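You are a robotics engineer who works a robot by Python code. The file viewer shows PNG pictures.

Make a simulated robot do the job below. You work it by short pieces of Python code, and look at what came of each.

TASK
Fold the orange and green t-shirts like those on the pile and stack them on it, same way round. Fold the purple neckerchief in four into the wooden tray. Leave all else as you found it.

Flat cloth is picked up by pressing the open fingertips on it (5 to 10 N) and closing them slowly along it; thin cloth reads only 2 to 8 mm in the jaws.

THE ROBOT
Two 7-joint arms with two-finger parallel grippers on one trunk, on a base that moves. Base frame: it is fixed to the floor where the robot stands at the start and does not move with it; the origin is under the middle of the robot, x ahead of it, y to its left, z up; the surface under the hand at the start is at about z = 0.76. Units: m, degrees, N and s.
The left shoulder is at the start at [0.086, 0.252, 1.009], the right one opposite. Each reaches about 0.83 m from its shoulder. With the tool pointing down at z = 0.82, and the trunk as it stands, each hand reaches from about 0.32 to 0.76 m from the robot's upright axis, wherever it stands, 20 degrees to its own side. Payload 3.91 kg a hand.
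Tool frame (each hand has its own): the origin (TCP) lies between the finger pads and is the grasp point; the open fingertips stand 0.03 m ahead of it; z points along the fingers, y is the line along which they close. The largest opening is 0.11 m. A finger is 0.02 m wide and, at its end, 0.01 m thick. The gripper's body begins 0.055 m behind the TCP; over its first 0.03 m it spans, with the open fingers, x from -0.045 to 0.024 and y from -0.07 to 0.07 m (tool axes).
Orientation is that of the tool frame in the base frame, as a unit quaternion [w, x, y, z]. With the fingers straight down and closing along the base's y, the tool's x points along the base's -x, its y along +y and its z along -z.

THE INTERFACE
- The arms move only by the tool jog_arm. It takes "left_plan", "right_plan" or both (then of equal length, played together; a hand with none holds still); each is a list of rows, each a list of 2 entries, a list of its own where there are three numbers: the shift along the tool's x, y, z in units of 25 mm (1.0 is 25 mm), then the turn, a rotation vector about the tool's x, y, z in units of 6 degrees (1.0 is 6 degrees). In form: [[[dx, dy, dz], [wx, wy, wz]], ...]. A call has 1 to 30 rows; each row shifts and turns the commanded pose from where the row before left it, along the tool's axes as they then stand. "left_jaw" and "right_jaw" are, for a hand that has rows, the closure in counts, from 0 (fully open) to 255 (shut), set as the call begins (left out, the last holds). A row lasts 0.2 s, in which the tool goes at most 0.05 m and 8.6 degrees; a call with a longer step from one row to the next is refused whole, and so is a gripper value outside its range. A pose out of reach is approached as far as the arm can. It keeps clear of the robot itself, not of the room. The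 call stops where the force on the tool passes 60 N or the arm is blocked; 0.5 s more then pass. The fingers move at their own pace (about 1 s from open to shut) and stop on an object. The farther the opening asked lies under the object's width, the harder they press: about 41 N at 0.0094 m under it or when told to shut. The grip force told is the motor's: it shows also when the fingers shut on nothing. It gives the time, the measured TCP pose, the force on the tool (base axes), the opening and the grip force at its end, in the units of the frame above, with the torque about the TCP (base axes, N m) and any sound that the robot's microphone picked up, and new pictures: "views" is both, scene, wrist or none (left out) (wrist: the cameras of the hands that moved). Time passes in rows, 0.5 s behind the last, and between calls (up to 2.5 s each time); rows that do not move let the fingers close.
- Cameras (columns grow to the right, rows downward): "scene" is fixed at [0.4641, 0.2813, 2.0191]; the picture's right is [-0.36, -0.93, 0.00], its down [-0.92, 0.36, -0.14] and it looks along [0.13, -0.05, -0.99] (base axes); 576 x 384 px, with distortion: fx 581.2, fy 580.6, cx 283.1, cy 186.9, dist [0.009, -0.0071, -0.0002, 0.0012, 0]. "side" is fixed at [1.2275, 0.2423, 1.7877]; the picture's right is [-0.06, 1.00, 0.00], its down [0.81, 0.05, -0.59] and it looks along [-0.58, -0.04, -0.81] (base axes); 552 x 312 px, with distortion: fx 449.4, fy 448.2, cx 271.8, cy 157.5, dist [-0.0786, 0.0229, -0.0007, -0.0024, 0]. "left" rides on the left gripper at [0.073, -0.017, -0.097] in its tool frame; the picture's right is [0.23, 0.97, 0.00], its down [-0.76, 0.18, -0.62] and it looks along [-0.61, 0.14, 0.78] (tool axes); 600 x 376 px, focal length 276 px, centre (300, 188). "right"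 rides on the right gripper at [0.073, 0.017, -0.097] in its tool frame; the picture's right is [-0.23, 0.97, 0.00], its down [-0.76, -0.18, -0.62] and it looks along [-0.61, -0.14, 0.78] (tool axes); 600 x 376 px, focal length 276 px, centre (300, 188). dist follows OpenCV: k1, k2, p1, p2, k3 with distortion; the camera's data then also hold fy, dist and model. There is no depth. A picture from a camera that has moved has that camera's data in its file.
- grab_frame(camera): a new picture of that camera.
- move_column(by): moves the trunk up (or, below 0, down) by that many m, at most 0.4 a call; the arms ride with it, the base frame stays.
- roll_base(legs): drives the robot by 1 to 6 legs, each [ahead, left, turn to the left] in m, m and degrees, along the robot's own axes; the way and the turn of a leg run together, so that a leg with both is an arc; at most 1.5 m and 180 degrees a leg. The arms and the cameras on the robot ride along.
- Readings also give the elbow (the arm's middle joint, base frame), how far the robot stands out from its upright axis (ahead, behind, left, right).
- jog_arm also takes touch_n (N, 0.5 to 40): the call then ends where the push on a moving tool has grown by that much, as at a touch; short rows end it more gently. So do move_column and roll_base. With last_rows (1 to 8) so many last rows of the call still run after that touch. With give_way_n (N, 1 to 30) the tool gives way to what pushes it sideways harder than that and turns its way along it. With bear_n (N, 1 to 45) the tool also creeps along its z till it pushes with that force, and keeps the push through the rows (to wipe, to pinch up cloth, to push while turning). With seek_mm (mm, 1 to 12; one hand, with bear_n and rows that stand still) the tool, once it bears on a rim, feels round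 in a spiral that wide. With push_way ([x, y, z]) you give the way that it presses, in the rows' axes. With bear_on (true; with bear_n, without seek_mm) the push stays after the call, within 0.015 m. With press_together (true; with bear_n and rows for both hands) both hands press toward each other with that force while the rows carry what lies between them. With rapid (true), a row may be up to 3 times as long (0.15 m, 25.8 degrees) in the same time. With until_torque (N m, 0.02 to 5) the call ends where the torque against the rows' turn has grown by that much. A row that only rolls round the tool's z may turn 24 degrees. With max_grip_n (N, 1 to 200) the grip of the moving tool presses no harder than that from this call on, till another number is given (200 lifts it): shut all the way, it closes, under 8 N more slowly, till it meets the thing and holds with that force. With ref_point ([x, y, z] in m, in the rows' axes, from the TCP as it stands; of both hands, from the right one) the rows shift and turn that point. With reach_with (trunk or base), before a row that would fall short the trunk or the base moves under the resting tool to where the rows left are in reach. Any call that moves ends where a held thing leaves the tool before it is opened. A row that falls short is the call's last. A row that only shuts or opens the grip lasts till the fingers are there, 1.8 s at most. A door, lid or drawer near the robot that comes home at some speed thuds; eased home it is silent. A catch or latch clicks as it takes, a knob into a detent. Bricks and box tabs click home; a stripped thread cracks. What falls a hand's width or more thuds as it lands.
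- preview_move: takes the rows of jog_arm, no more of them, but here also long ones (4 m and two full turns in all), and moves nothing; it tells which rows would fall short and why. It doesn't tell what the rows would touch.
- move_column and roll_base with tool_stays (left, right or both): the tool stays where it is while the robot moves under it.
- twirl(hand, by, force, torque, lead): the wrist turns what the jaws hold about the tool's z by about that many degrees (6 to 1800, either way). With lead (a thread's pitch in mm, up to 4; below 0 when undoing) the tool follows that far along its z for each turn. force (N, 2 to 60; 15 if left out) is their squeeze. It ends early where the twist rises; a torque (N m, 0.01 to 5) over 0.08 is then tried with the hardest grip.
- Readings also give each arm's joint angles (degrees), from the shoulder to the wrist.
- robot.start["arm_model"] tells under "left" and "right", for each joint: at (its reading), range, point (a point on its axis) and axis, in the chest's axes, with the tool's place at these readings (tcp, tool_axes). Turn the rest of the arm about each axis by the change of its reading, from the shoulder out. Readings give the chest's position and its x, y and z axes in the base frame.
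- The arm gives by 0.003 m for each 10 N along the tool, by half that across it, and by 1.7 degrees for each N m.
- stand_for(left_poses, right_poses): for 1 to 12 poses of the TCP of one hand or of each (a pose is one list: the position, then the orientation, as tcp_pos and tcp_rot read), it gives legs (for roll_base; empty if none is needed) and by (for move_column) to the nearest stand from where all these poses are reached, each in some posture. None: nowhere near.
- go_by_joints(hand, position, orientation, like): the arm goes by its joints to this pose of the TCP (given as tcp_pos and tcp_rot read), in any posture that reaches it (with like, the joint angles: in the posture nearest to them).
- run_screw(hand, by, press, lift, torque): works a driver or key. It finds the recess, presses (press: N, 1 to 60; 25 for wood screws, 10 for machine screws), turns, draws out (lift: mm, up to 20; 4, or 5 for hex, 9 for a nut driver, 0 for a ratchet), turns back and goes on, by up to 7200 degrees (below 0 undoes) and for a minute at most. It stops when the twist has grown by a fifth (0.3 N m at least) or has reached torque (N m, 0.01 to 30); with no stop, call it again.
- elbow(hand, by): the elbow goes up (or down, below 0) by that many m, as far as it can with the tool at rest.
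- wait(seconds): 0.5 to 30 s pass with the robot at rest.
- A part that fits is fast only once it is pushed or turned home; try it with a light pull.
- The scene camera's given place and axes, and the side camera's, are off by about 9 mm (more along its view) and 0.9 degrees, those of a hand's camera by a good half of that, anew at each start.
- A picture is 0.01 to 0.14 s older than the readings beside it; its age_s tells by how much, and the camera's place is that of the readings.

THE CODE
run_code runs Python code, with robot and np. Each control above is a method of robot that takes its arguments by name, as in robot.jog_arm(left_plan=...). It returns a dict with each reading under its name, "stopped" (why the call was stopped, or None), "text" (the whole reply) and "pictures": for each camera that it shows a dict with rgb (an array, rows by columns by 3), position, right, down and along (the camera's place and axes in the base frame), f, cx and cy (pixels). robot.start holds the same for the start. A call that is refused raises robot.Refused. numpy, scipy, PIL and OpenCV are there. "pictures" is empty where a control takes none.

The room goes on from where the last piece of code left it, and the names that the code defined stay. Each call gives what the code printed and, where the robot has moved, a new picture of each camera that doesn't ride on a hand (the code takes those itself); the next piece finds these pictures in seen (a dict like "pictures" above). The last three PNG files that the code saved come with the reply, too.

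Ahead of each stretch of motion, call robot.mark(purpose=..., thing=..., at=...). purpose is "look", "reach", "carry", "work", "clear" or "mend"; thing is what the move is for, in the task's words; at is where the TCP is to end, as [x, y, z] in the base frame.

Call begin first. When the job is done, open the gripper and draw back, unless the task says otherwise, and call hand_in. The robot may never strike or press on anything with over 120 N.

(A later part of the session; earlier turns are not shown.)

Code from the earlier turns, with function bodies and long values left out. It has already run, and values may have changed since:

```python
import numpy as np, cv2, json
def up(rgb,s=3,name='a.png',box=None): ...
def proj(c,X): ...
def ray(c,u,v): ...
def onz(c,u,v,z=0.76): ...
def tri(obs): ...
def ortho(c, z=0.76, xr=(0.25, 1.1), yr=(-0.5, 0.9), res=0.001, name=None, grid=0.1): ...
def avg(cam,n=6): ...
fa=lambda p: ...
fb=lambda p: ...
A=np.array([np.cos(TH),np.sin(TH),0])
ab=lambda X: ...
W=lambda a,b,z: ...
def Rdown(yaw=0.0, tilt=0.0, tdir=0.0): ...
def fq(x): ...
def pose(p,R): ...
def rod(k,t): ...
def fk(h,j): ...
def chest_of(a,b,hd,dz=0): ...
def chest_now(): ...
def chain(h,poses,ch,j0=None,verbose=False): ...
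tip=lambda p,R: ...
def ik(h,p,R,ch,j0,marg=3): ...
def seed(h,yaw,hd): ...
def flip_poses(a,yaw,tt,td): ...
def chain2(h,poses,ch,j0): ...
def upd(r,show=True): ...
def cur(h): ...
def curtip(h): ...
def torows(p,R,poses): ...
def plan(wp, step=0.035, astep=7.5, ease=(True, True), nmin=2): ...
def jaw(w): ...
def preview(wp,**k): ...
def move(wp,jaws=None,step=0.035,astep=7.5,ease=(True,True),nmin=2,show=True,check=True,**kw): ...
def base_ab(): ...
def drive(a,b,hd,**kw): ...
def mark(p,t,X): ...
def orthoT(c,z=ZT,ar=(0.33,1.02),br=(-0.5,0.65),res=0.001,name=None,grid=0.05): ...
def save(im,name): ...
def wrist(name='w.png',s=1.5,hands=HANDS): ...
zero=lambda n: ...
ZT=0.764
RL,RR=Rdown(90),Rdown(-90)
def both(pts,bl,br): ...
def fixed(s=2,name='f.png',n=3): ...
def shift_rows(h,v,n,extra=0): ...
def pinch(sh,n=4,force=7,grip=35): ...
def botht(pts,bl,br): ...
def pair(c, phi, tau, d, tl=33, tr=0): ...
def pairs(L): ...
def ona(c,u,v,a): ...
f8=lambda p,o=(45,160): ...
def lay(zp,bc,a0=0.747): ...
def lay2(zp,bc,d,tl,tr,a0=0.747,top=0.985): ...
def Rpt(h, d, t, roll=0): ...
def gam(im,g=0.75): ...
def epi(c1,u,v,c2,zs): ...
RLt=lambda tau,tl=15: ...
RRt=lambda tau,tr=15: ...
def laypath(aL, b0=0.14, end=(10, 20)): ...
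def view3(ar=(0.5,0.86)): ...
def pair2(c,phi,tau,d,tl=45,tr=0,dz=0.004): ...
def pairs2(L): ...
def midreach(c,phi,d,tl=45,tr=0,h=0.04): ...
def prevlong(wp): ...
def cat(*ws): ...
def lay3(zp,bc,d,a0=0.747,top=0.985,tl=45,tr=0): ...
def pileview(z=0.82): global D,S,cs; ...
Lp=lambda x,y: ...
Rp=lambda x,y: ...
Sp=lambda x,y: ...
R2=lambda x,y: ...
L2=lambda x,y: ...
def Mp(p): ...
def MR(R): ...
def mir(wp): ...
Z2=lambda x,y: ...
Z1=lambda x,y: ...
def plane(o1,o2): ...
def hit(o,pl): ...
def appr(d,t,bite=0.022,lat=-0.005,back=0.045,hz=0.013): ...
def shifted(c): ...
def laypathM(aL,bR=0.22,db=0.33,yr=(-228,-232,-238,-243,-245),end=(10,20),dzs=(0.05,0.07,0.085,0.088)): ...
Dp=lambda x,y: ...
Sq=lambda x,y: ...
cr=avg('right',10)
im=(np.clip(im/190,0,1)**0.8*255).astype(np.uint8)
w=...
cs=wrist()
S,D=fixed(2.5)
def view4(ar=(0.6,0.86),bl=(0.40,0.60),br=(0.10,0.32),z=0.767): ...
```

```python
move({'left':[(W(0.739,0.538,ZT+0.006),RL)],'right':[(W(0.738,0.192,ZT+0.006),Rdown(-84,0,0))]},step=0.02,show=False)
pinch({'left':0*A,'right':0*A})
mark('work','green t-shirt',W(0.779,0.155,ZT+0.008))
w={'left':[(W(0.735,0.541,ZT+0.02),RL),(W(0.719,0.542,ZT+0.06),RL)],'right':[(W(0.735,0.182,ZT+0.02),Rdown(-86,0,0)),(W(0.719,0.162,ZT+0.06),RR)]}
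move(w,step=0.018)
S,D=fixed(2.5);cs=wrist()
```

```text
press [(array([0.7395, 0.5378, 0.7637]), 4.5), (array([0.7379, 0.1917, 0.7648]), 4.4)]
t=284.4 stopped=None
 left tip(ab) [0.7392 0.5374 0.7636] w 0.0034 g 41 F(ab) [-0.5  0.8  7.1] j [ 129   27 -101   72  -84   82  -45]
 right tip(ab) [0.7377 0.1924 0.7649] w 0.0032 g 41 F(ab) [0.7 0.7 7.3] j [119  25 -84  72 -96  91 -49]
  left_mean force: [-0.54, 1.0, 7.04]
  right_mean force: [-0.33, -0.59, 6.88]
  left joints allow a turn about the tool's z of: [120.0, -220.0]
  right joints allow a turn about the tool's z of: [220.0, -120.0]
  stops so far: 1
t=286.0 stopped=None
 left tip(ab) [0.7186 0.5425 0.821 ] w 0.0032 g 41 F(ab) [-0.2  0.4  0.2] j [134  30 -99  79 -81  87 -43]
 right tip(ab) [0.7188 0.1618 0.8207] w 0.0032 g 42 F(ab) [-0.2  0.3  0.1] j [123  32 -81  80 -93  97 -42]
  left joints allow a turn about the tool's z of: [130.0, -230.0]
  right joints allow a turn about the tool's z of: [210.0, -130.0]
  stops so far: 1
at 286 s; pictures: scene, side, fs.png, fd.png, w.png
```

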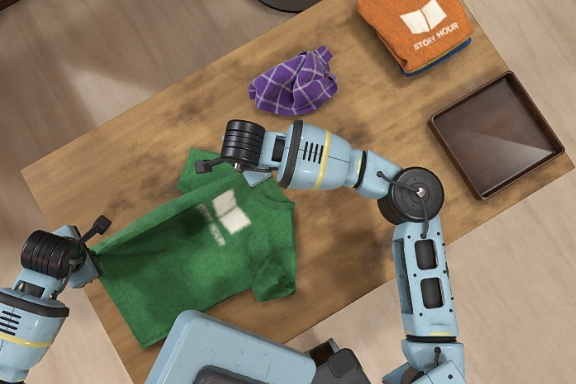

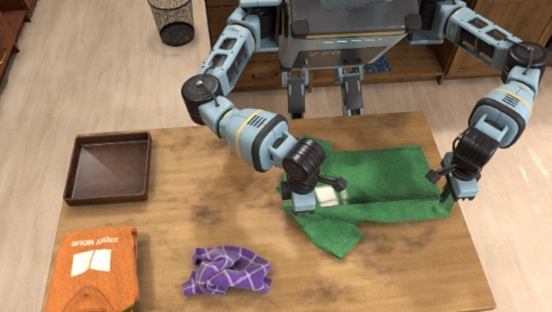

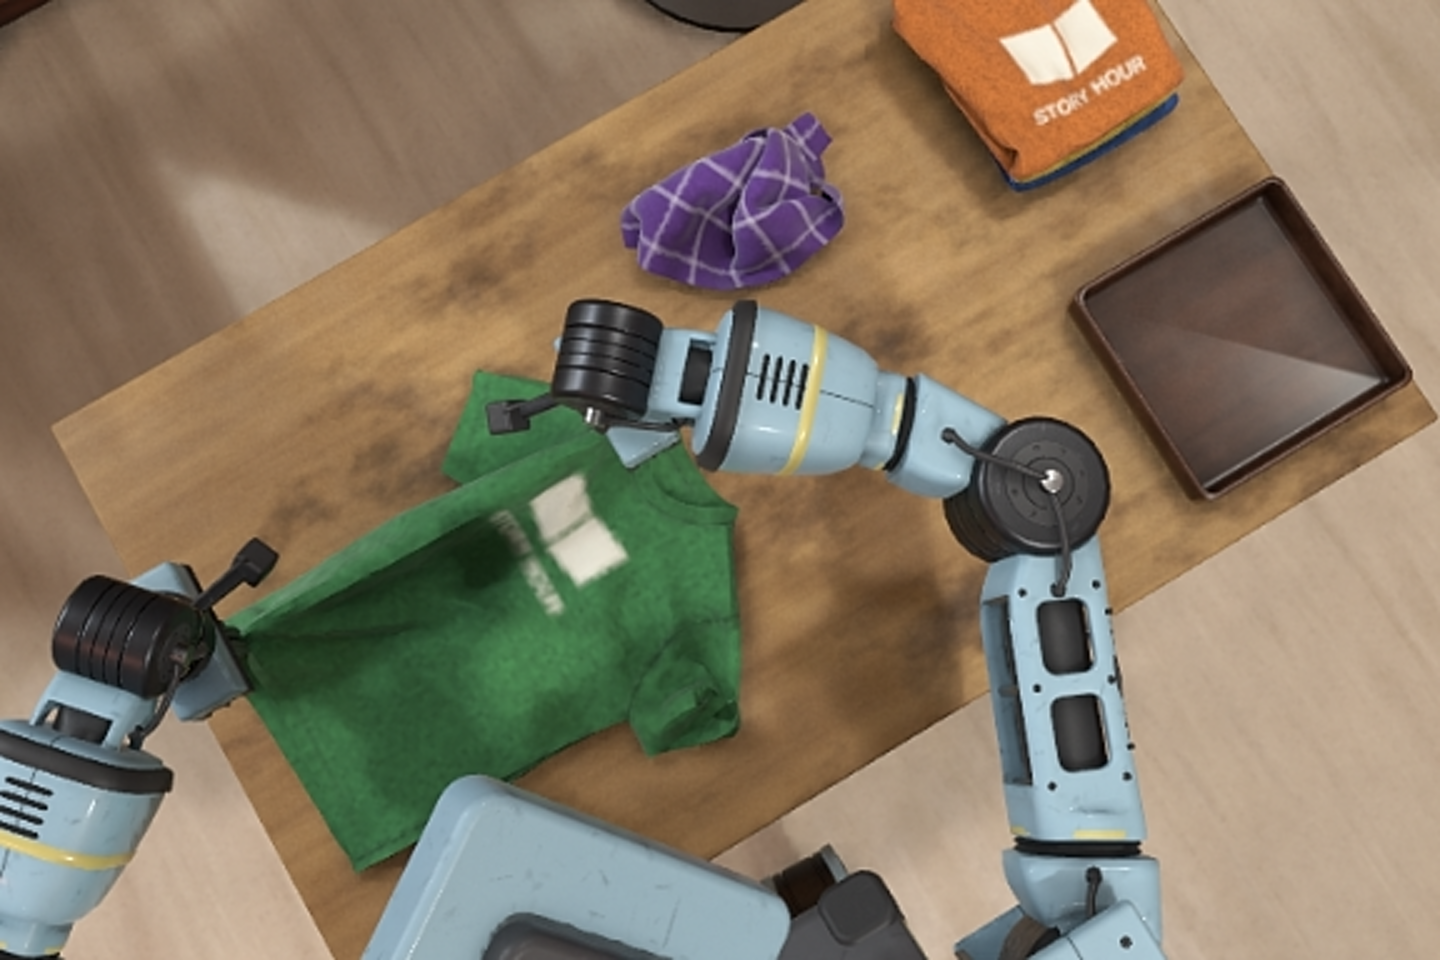

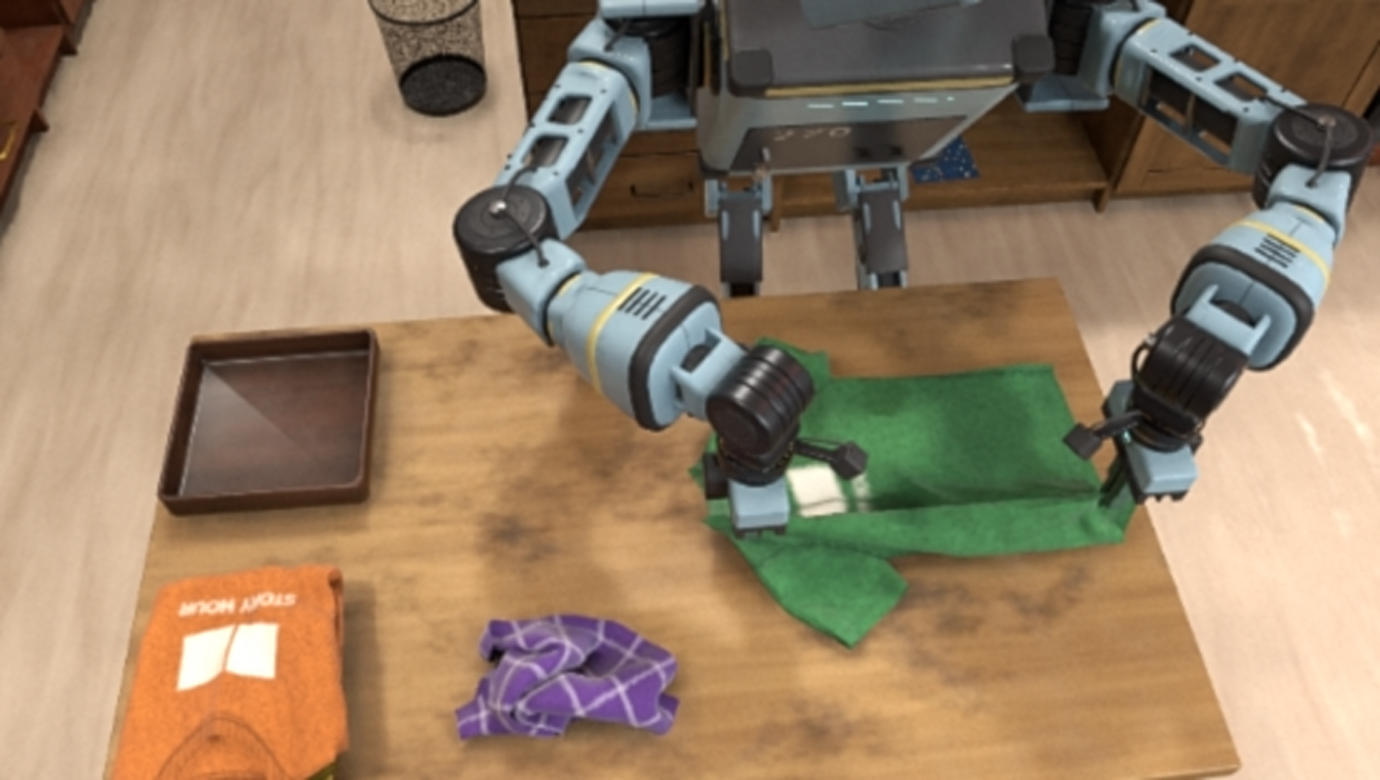

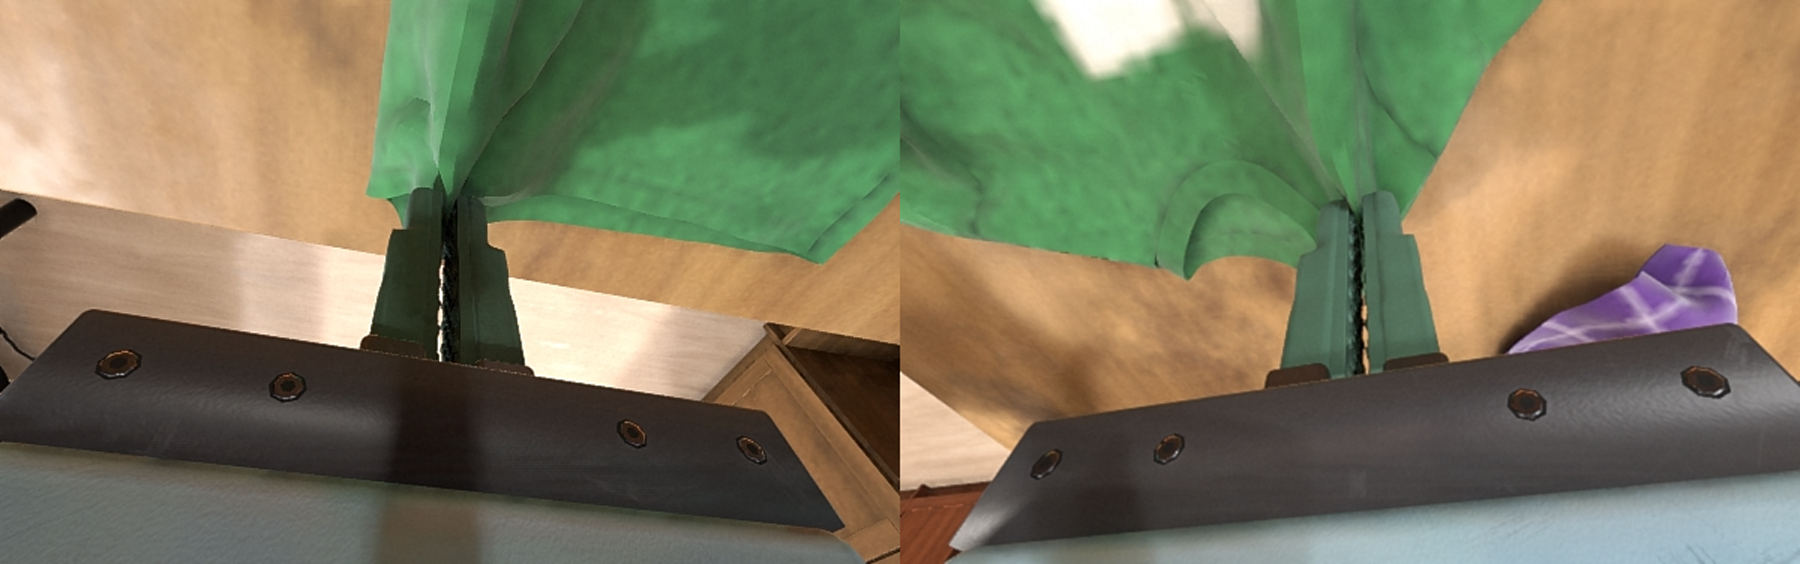

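```python
w=both([(0.659,.135),(0.572,.193)],0.544,0.156)
move(w,step=0.026,ease=(True,True))
S,D=fixed(2.5)
```

```text
t=288.7 stopped=None
 left tip(ab) [0.5732 0.5445 0.9569] w 0.0032 g 41 F(ab) [-0.3 -0.7  0.2] j [150  43 -92 109 -67  98 -23]
 right tip(ab) [0.5721 0.1556 0.9564] w 0.0032 g 41 F(ab) [-0.3  1.6 -0.1] j [145  45 -84 110 -70 103 -22]
  left joints allow a turn about the tool's z of: [150.0, -200.0]
  right joints allow a turn about the tool's z of: [200.0, -150.0]
  stops so far: 1
at 289 s; pictures: scene, side, fs.png, fd.png
```

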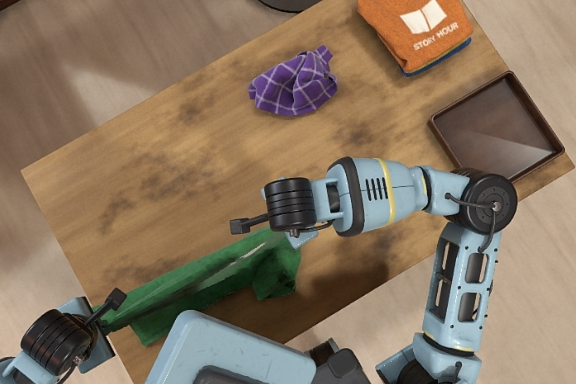

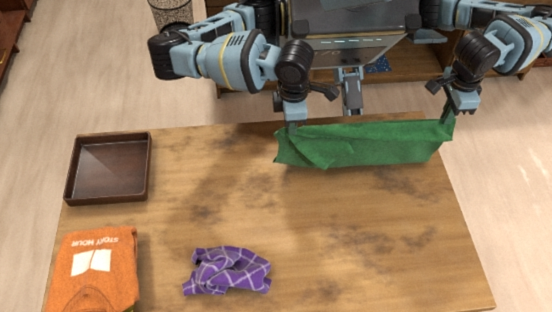

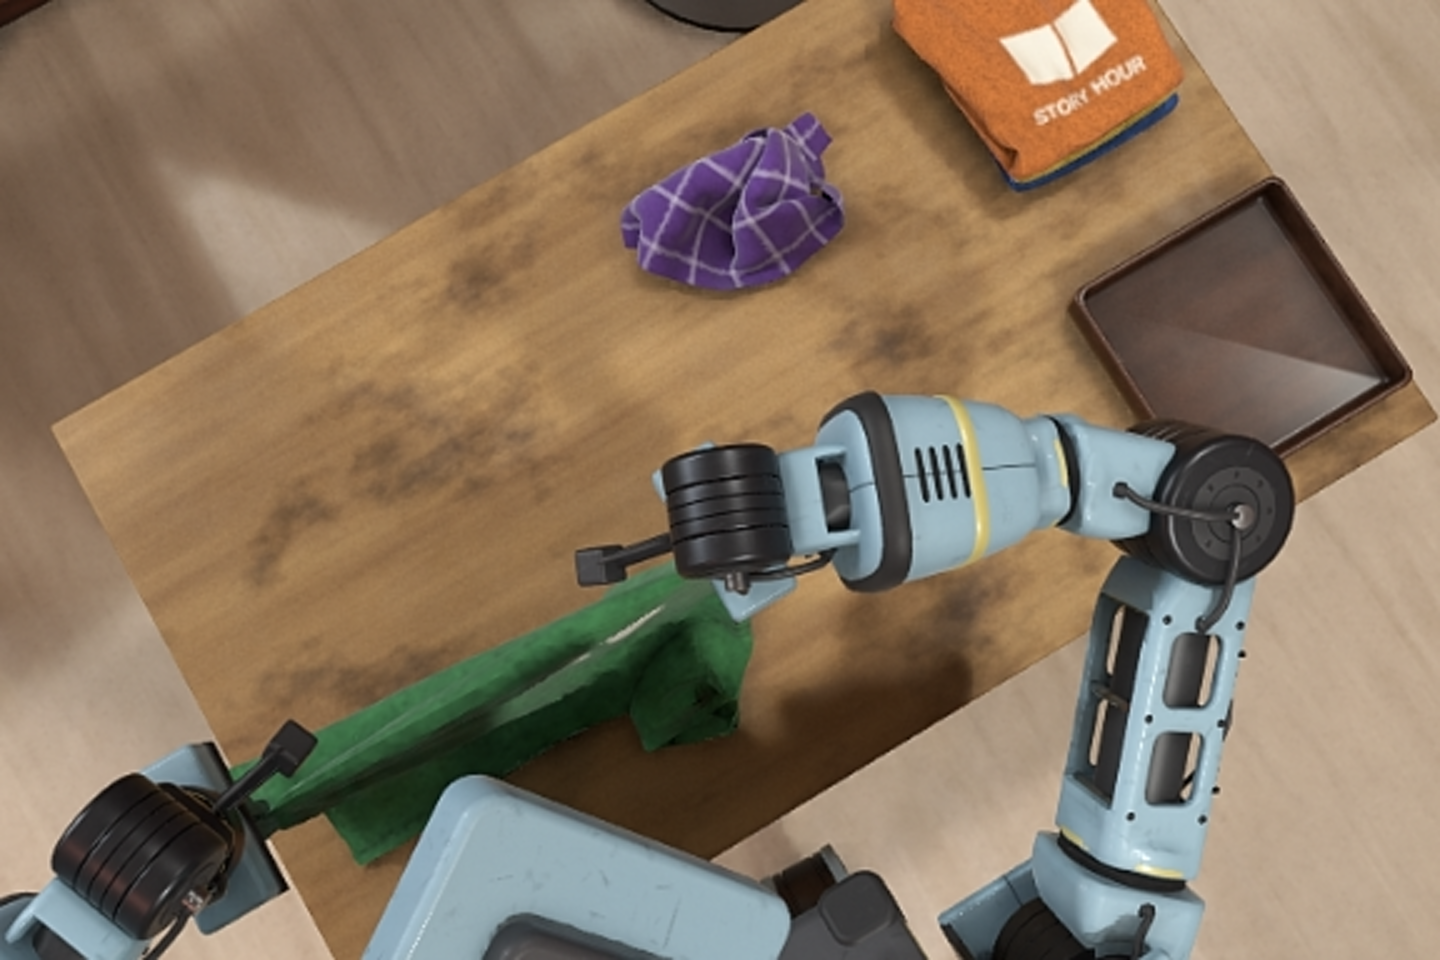

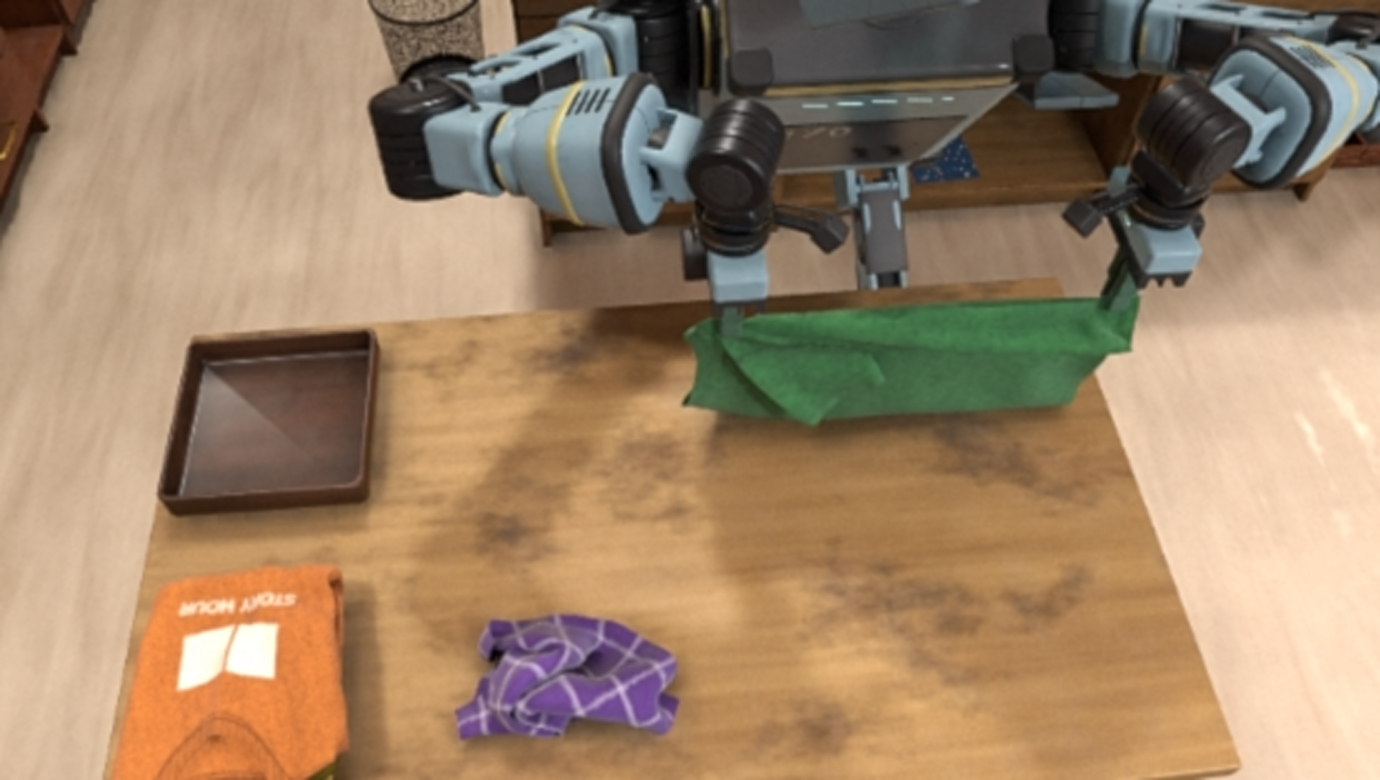

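```python
for z in (0.79,0.80,0.82): print(ab(onz(*Dp(815,425),z)).round(3))
w=both([(0.624,.152),(0.694,.07),(0.742,.028),(0.779,.008)],0.544,0.157)
preview(w,step=0.022)
move(w,step=0.022)
S,D=fixed(2.5);cs=wrist()
```

```text
[0.586 0.254 0.79 ]
[0.593 0.252 0.8  ]
[0.606 0.248 0.82 ]
rows 15 every row is in reach
t=293.3 stopped=None
 left tip(ab) [0.7785 0.5443 0.7723] w 0.0032 g 41 F(ab) [-0.7 -0.3  1. ] j [ 128   20 -100   57  -84   84  -55]
 right tip(ab) [0.7794 0.1566 0.7724] w 0.0032 g 41 F(ab) [-0.9  0.6  0.8] j [124  23 -92  58 -90  88 -54]
  left joints allow a turn about the tool's z of: [110.0, -230.0]
  right joints allow a turn about the tool's z of: [220.0, -110.0]
  stops so far: 1
at 293 s; pictures: scene, side, fs.png, fd.png, w.png
```

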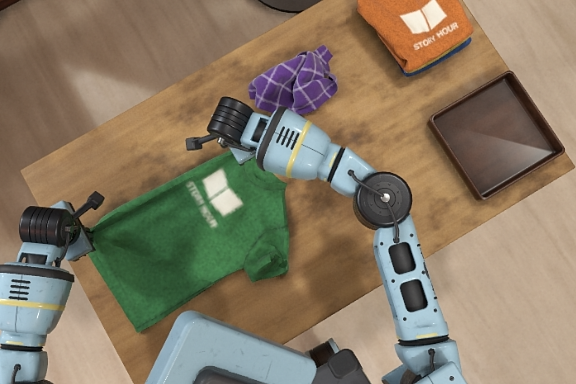

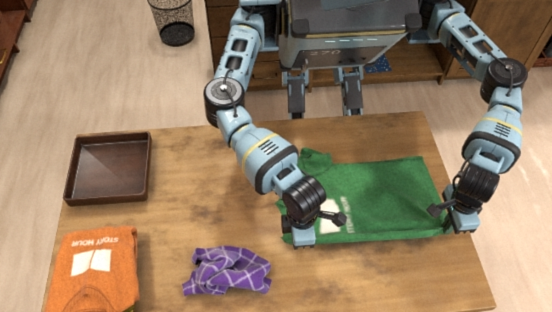

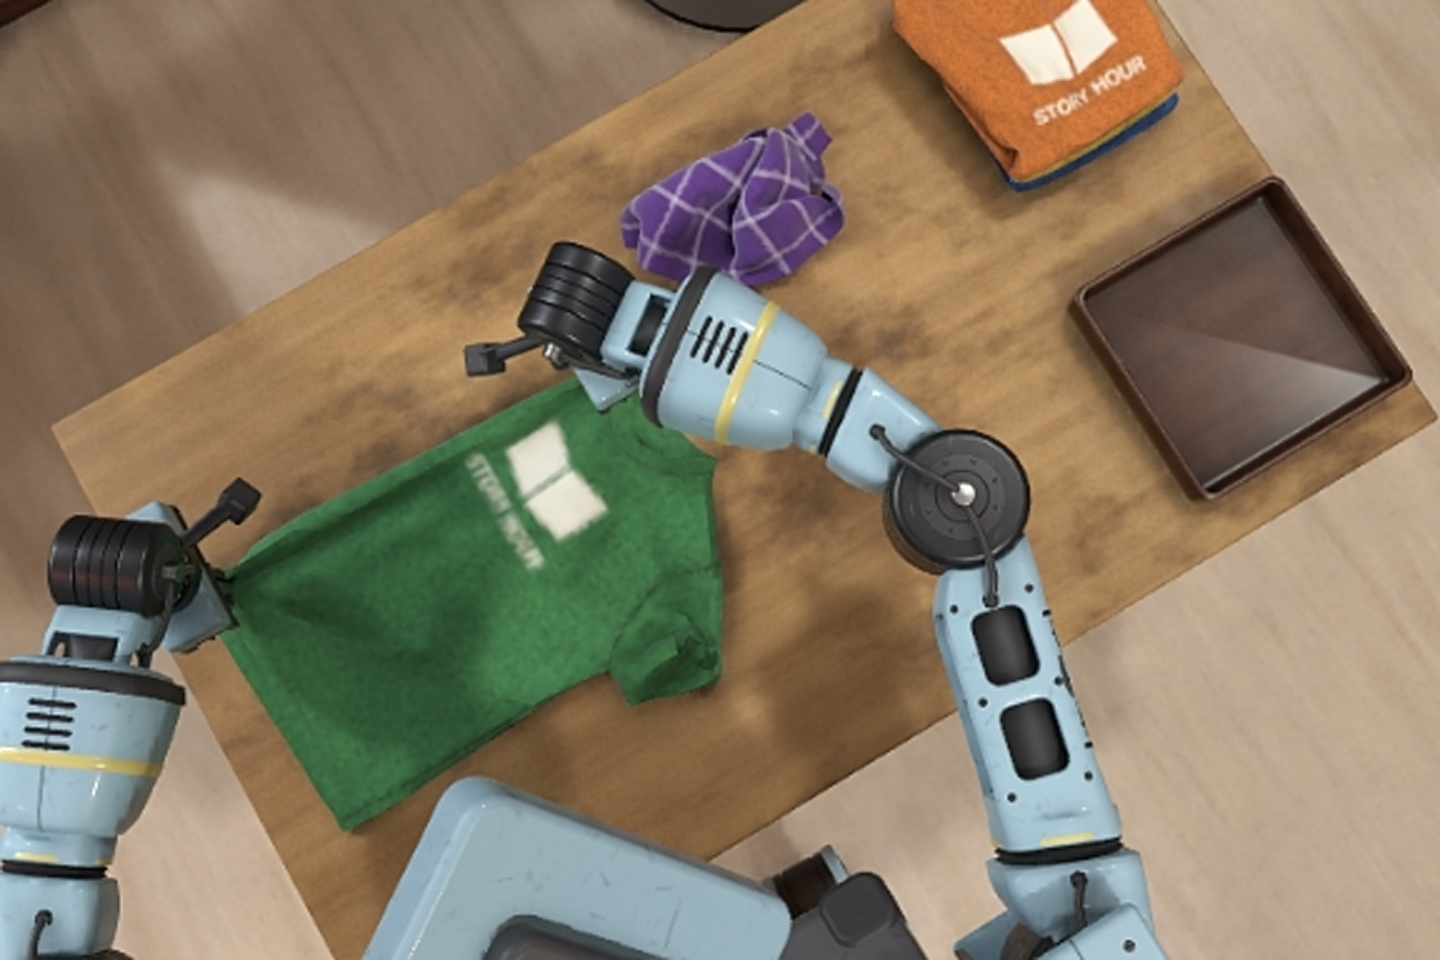

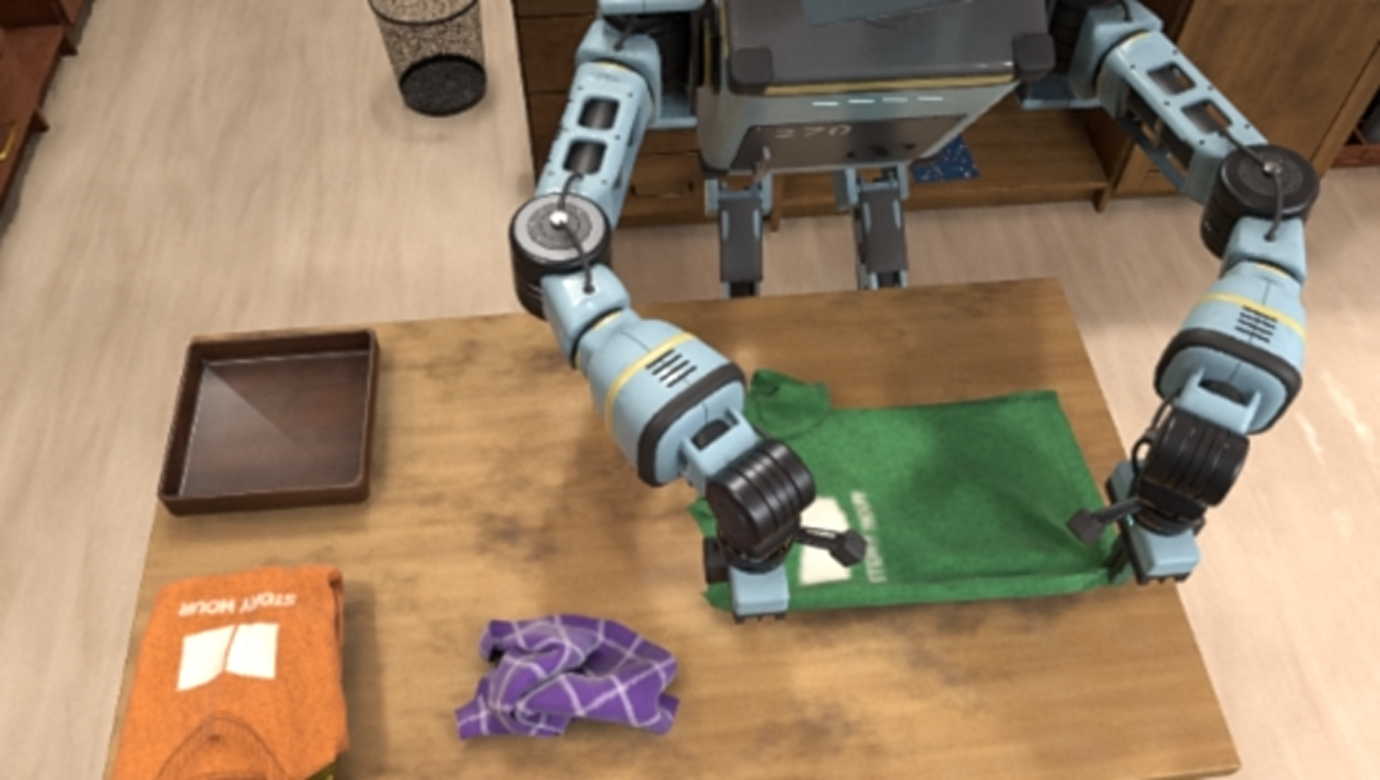

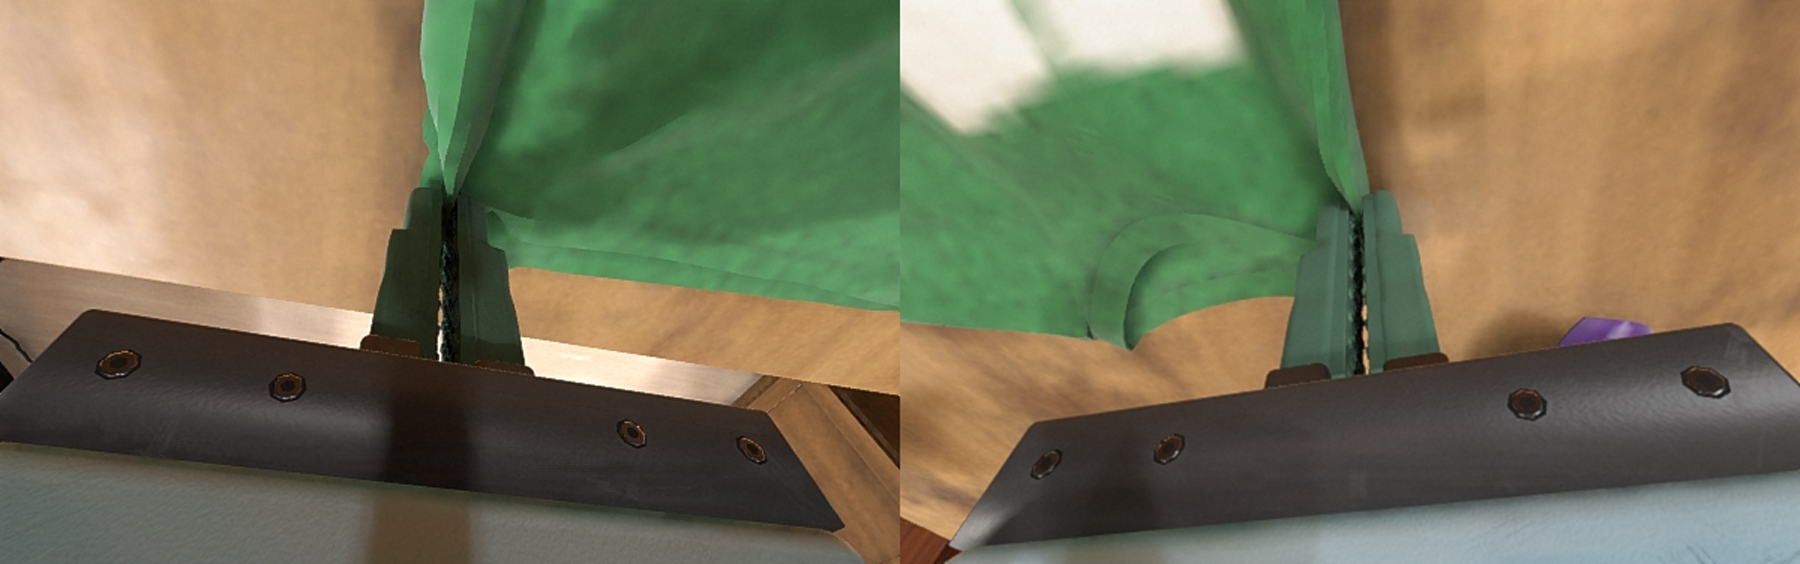

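```python
mark('clear','green t-shirt',W(0.796,0.157,ZT+0.05))
move(both([(0.796,.010)],0.544,0.157),jaws={'left':0.04,'right':0.04},step=0.005,nmin=4,show=False)
mark('reach','green t-shirt',W(0.631,0.157,ZT))
move(both([(0.797,.045),(0.72,0.07),(0.631,0.05)],0.54,0.157),step=0.03)
cs=wrist();S,D=fixed(2.5)
save(np.hstack([orthoT(S,0.768,ar=(0.42,0.86),br=(0.06,0.62),res=0.0007,grid=0.05),orthoT(D,0.768,ar=(0.42,0.86),br=(0.06,0.62),res=0.0007,grid=0.05)]),'fd.png');wrist();view4(ar=(0.48,0.84),bl=(0.44,0.60),br=(0.10,0.28))
```

```text
t=297.3 stopped=None
 left tip(ab) [0.6306 0.5397 0.8147] w 0.0403 g 0 F(ab) [-0.4  0.9  0.2] j [135  40 -99 103 -83  86 -28]
 right tip(ab) [0.6303 0.1569 0.8132] w 0.0403 g 0 F(ab) [-0.  -0.1  0.5] j [129  43 -91 104 -87  91 -28]
  left joints allow a turn about the tool's z of: [140.0, -200.0]
  right joints allow a turn about the tool's z of: [200.0, -140.0]
  stops so far: 1
at 297 s; pictures: scene, side, fd.png, w.png, o.png
```

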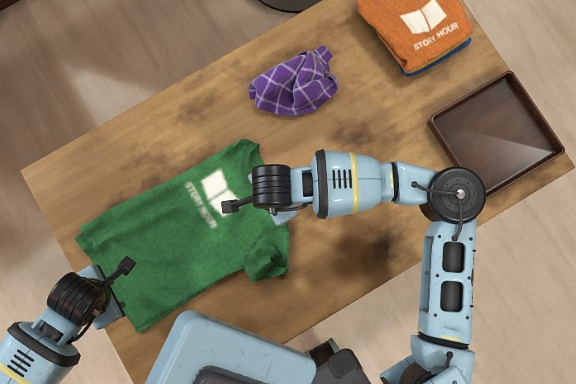

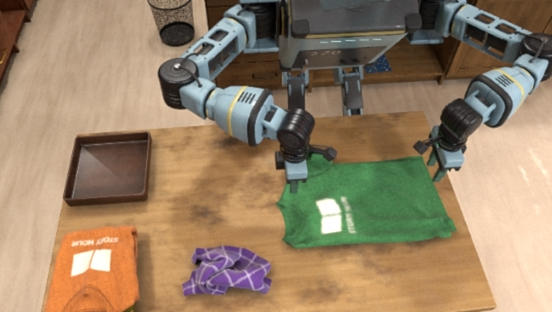

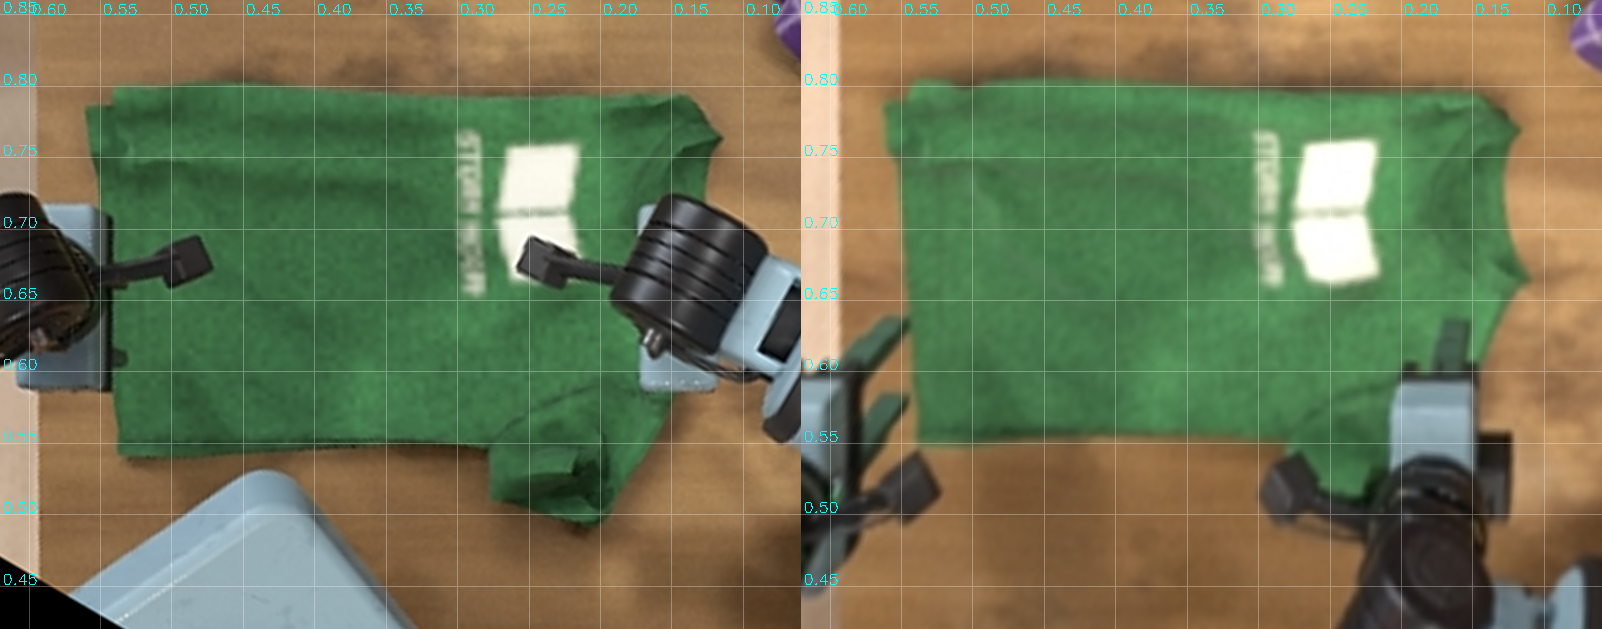

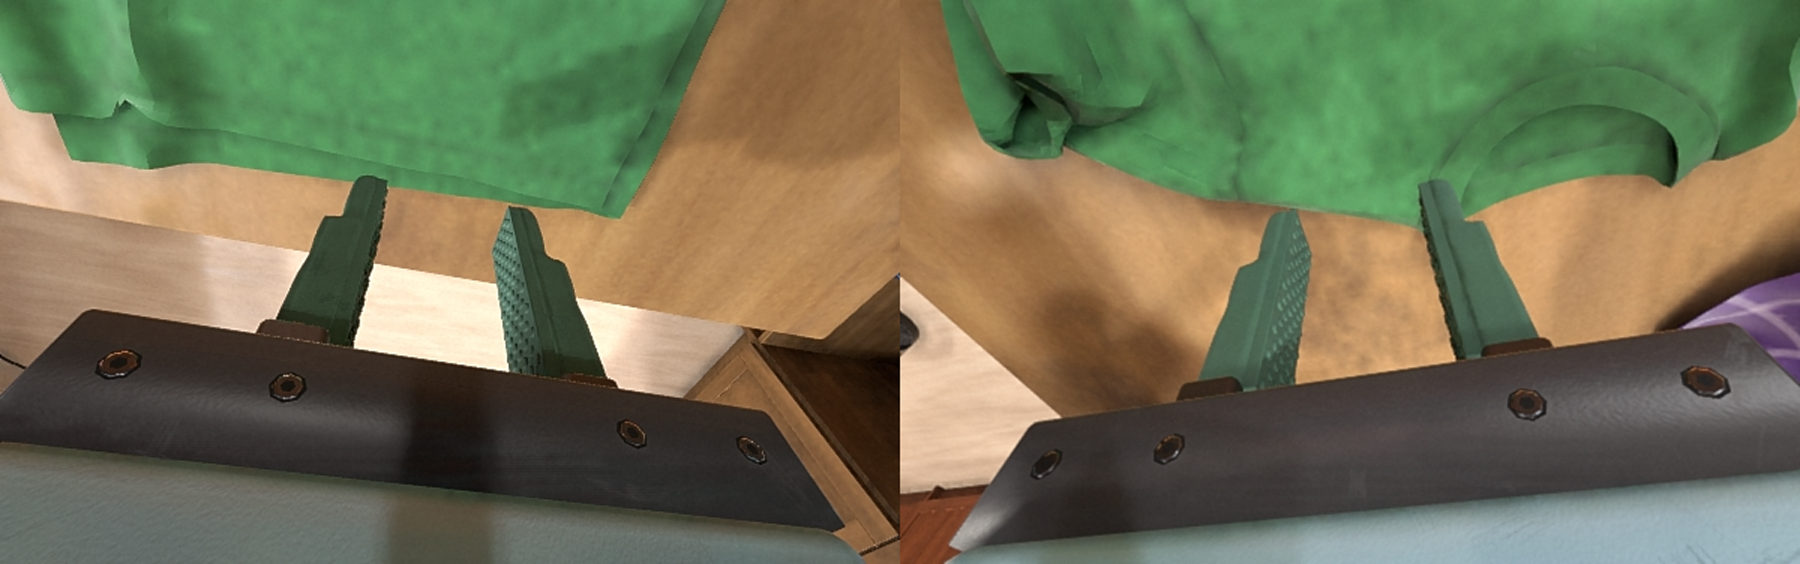

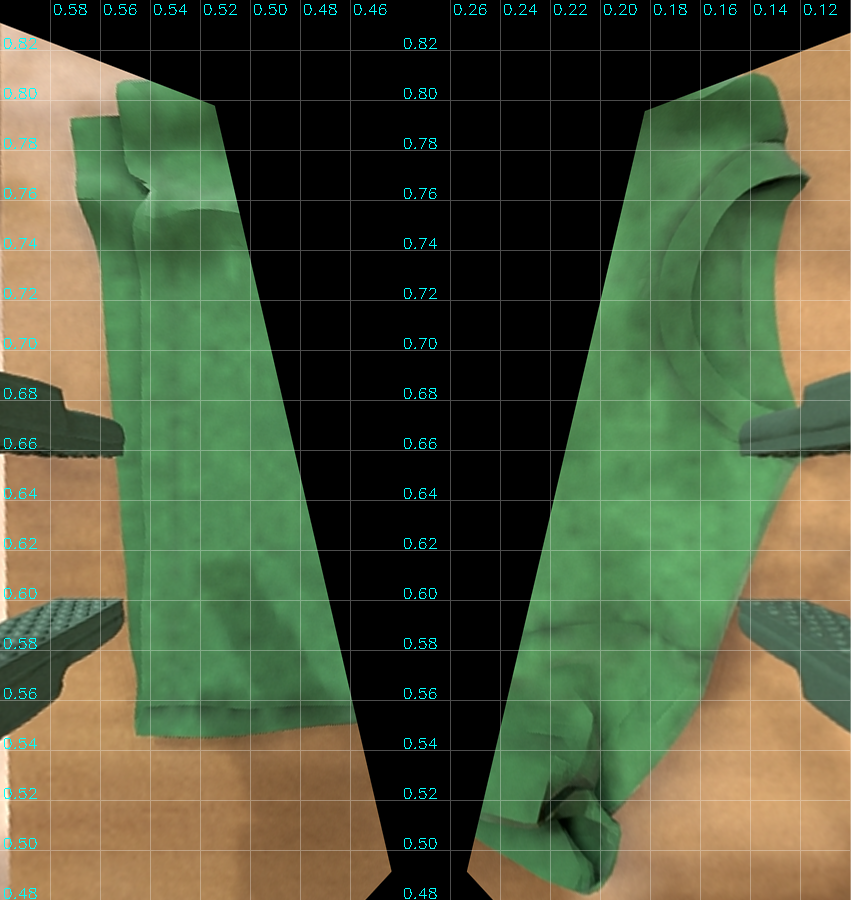

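```python
move({'left':[(W(0.635,0.530,ZT+0.006),RL)],'right':[(W(0.633,0.161,ZT+0.006),RR)]},step=0.02,show=False)
pinch({'left':0.018*A,'right':0.018*A})
mark('work','green t-shirt',W(0.648,0.159,ZT+0.011))
upw=botht([(0.658,.04,0),(0.691,.102,4),(0.745,.153,10),(0.79,.174,14),(0.819,.181,18)],0.532,0.159)
preview(upw,step=0.024)
move(upw,step=0.024)
S,D=fixed(2.5);cs=wrist()
```

```text
press [(array([0.6361, 0.5304, 0.763 ]), 5.2), (array([0.6337, 0.1607, 0.7645]), 4.4)]
t=301.0 stopped=None
 left tip(ab) [0.653  0.5302 0.7632] w 0.0027 g 41 F(ab) [-1.6  0.5  8.4] j [ 129   36 -101   97  -88   81  -30]
 right tip(ab) [0.6504 0.1609 0.7643] w 0.0031 g 40 F(ab) [-1.7 -0.   6.2] j [124  40 -94  99 -91  86 -31]
  left_mean force: [-2.01, 0.44, 6.79]
  right_mean force: [-1.75, -0.87, 7.03]
  left joints allow a turn about the tool's z of: [140.0, -200.0]
  right joints allow a turn about the tool's z of: [200.0, -140.0]
  stops so far: 1
rows 13 every row is in reach
t=304.0 stopped=None
 left tip(ab) [0.819  0.5314 0.9415] w 0.0027 g 41 F(ab) [-0.2  0.4  0.2] j [140  22 -92  61 -91  85 -51]
 right tip(ab) [0.8209 0.1593 0.9419] w 0.0031 g 41 F(ab) [-0.1  0.1  0.5] j [137  24 -86  62 -95  89 -52]
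  left joints allow a turn about the tool's z of: [120.0, -220.0]
  right joints allow a turn about the tool's z of: [220.0, -120.0]
  stops so far: 1
at 305 s; pictures: scene, side, fs.png, fd.png, w.png
```

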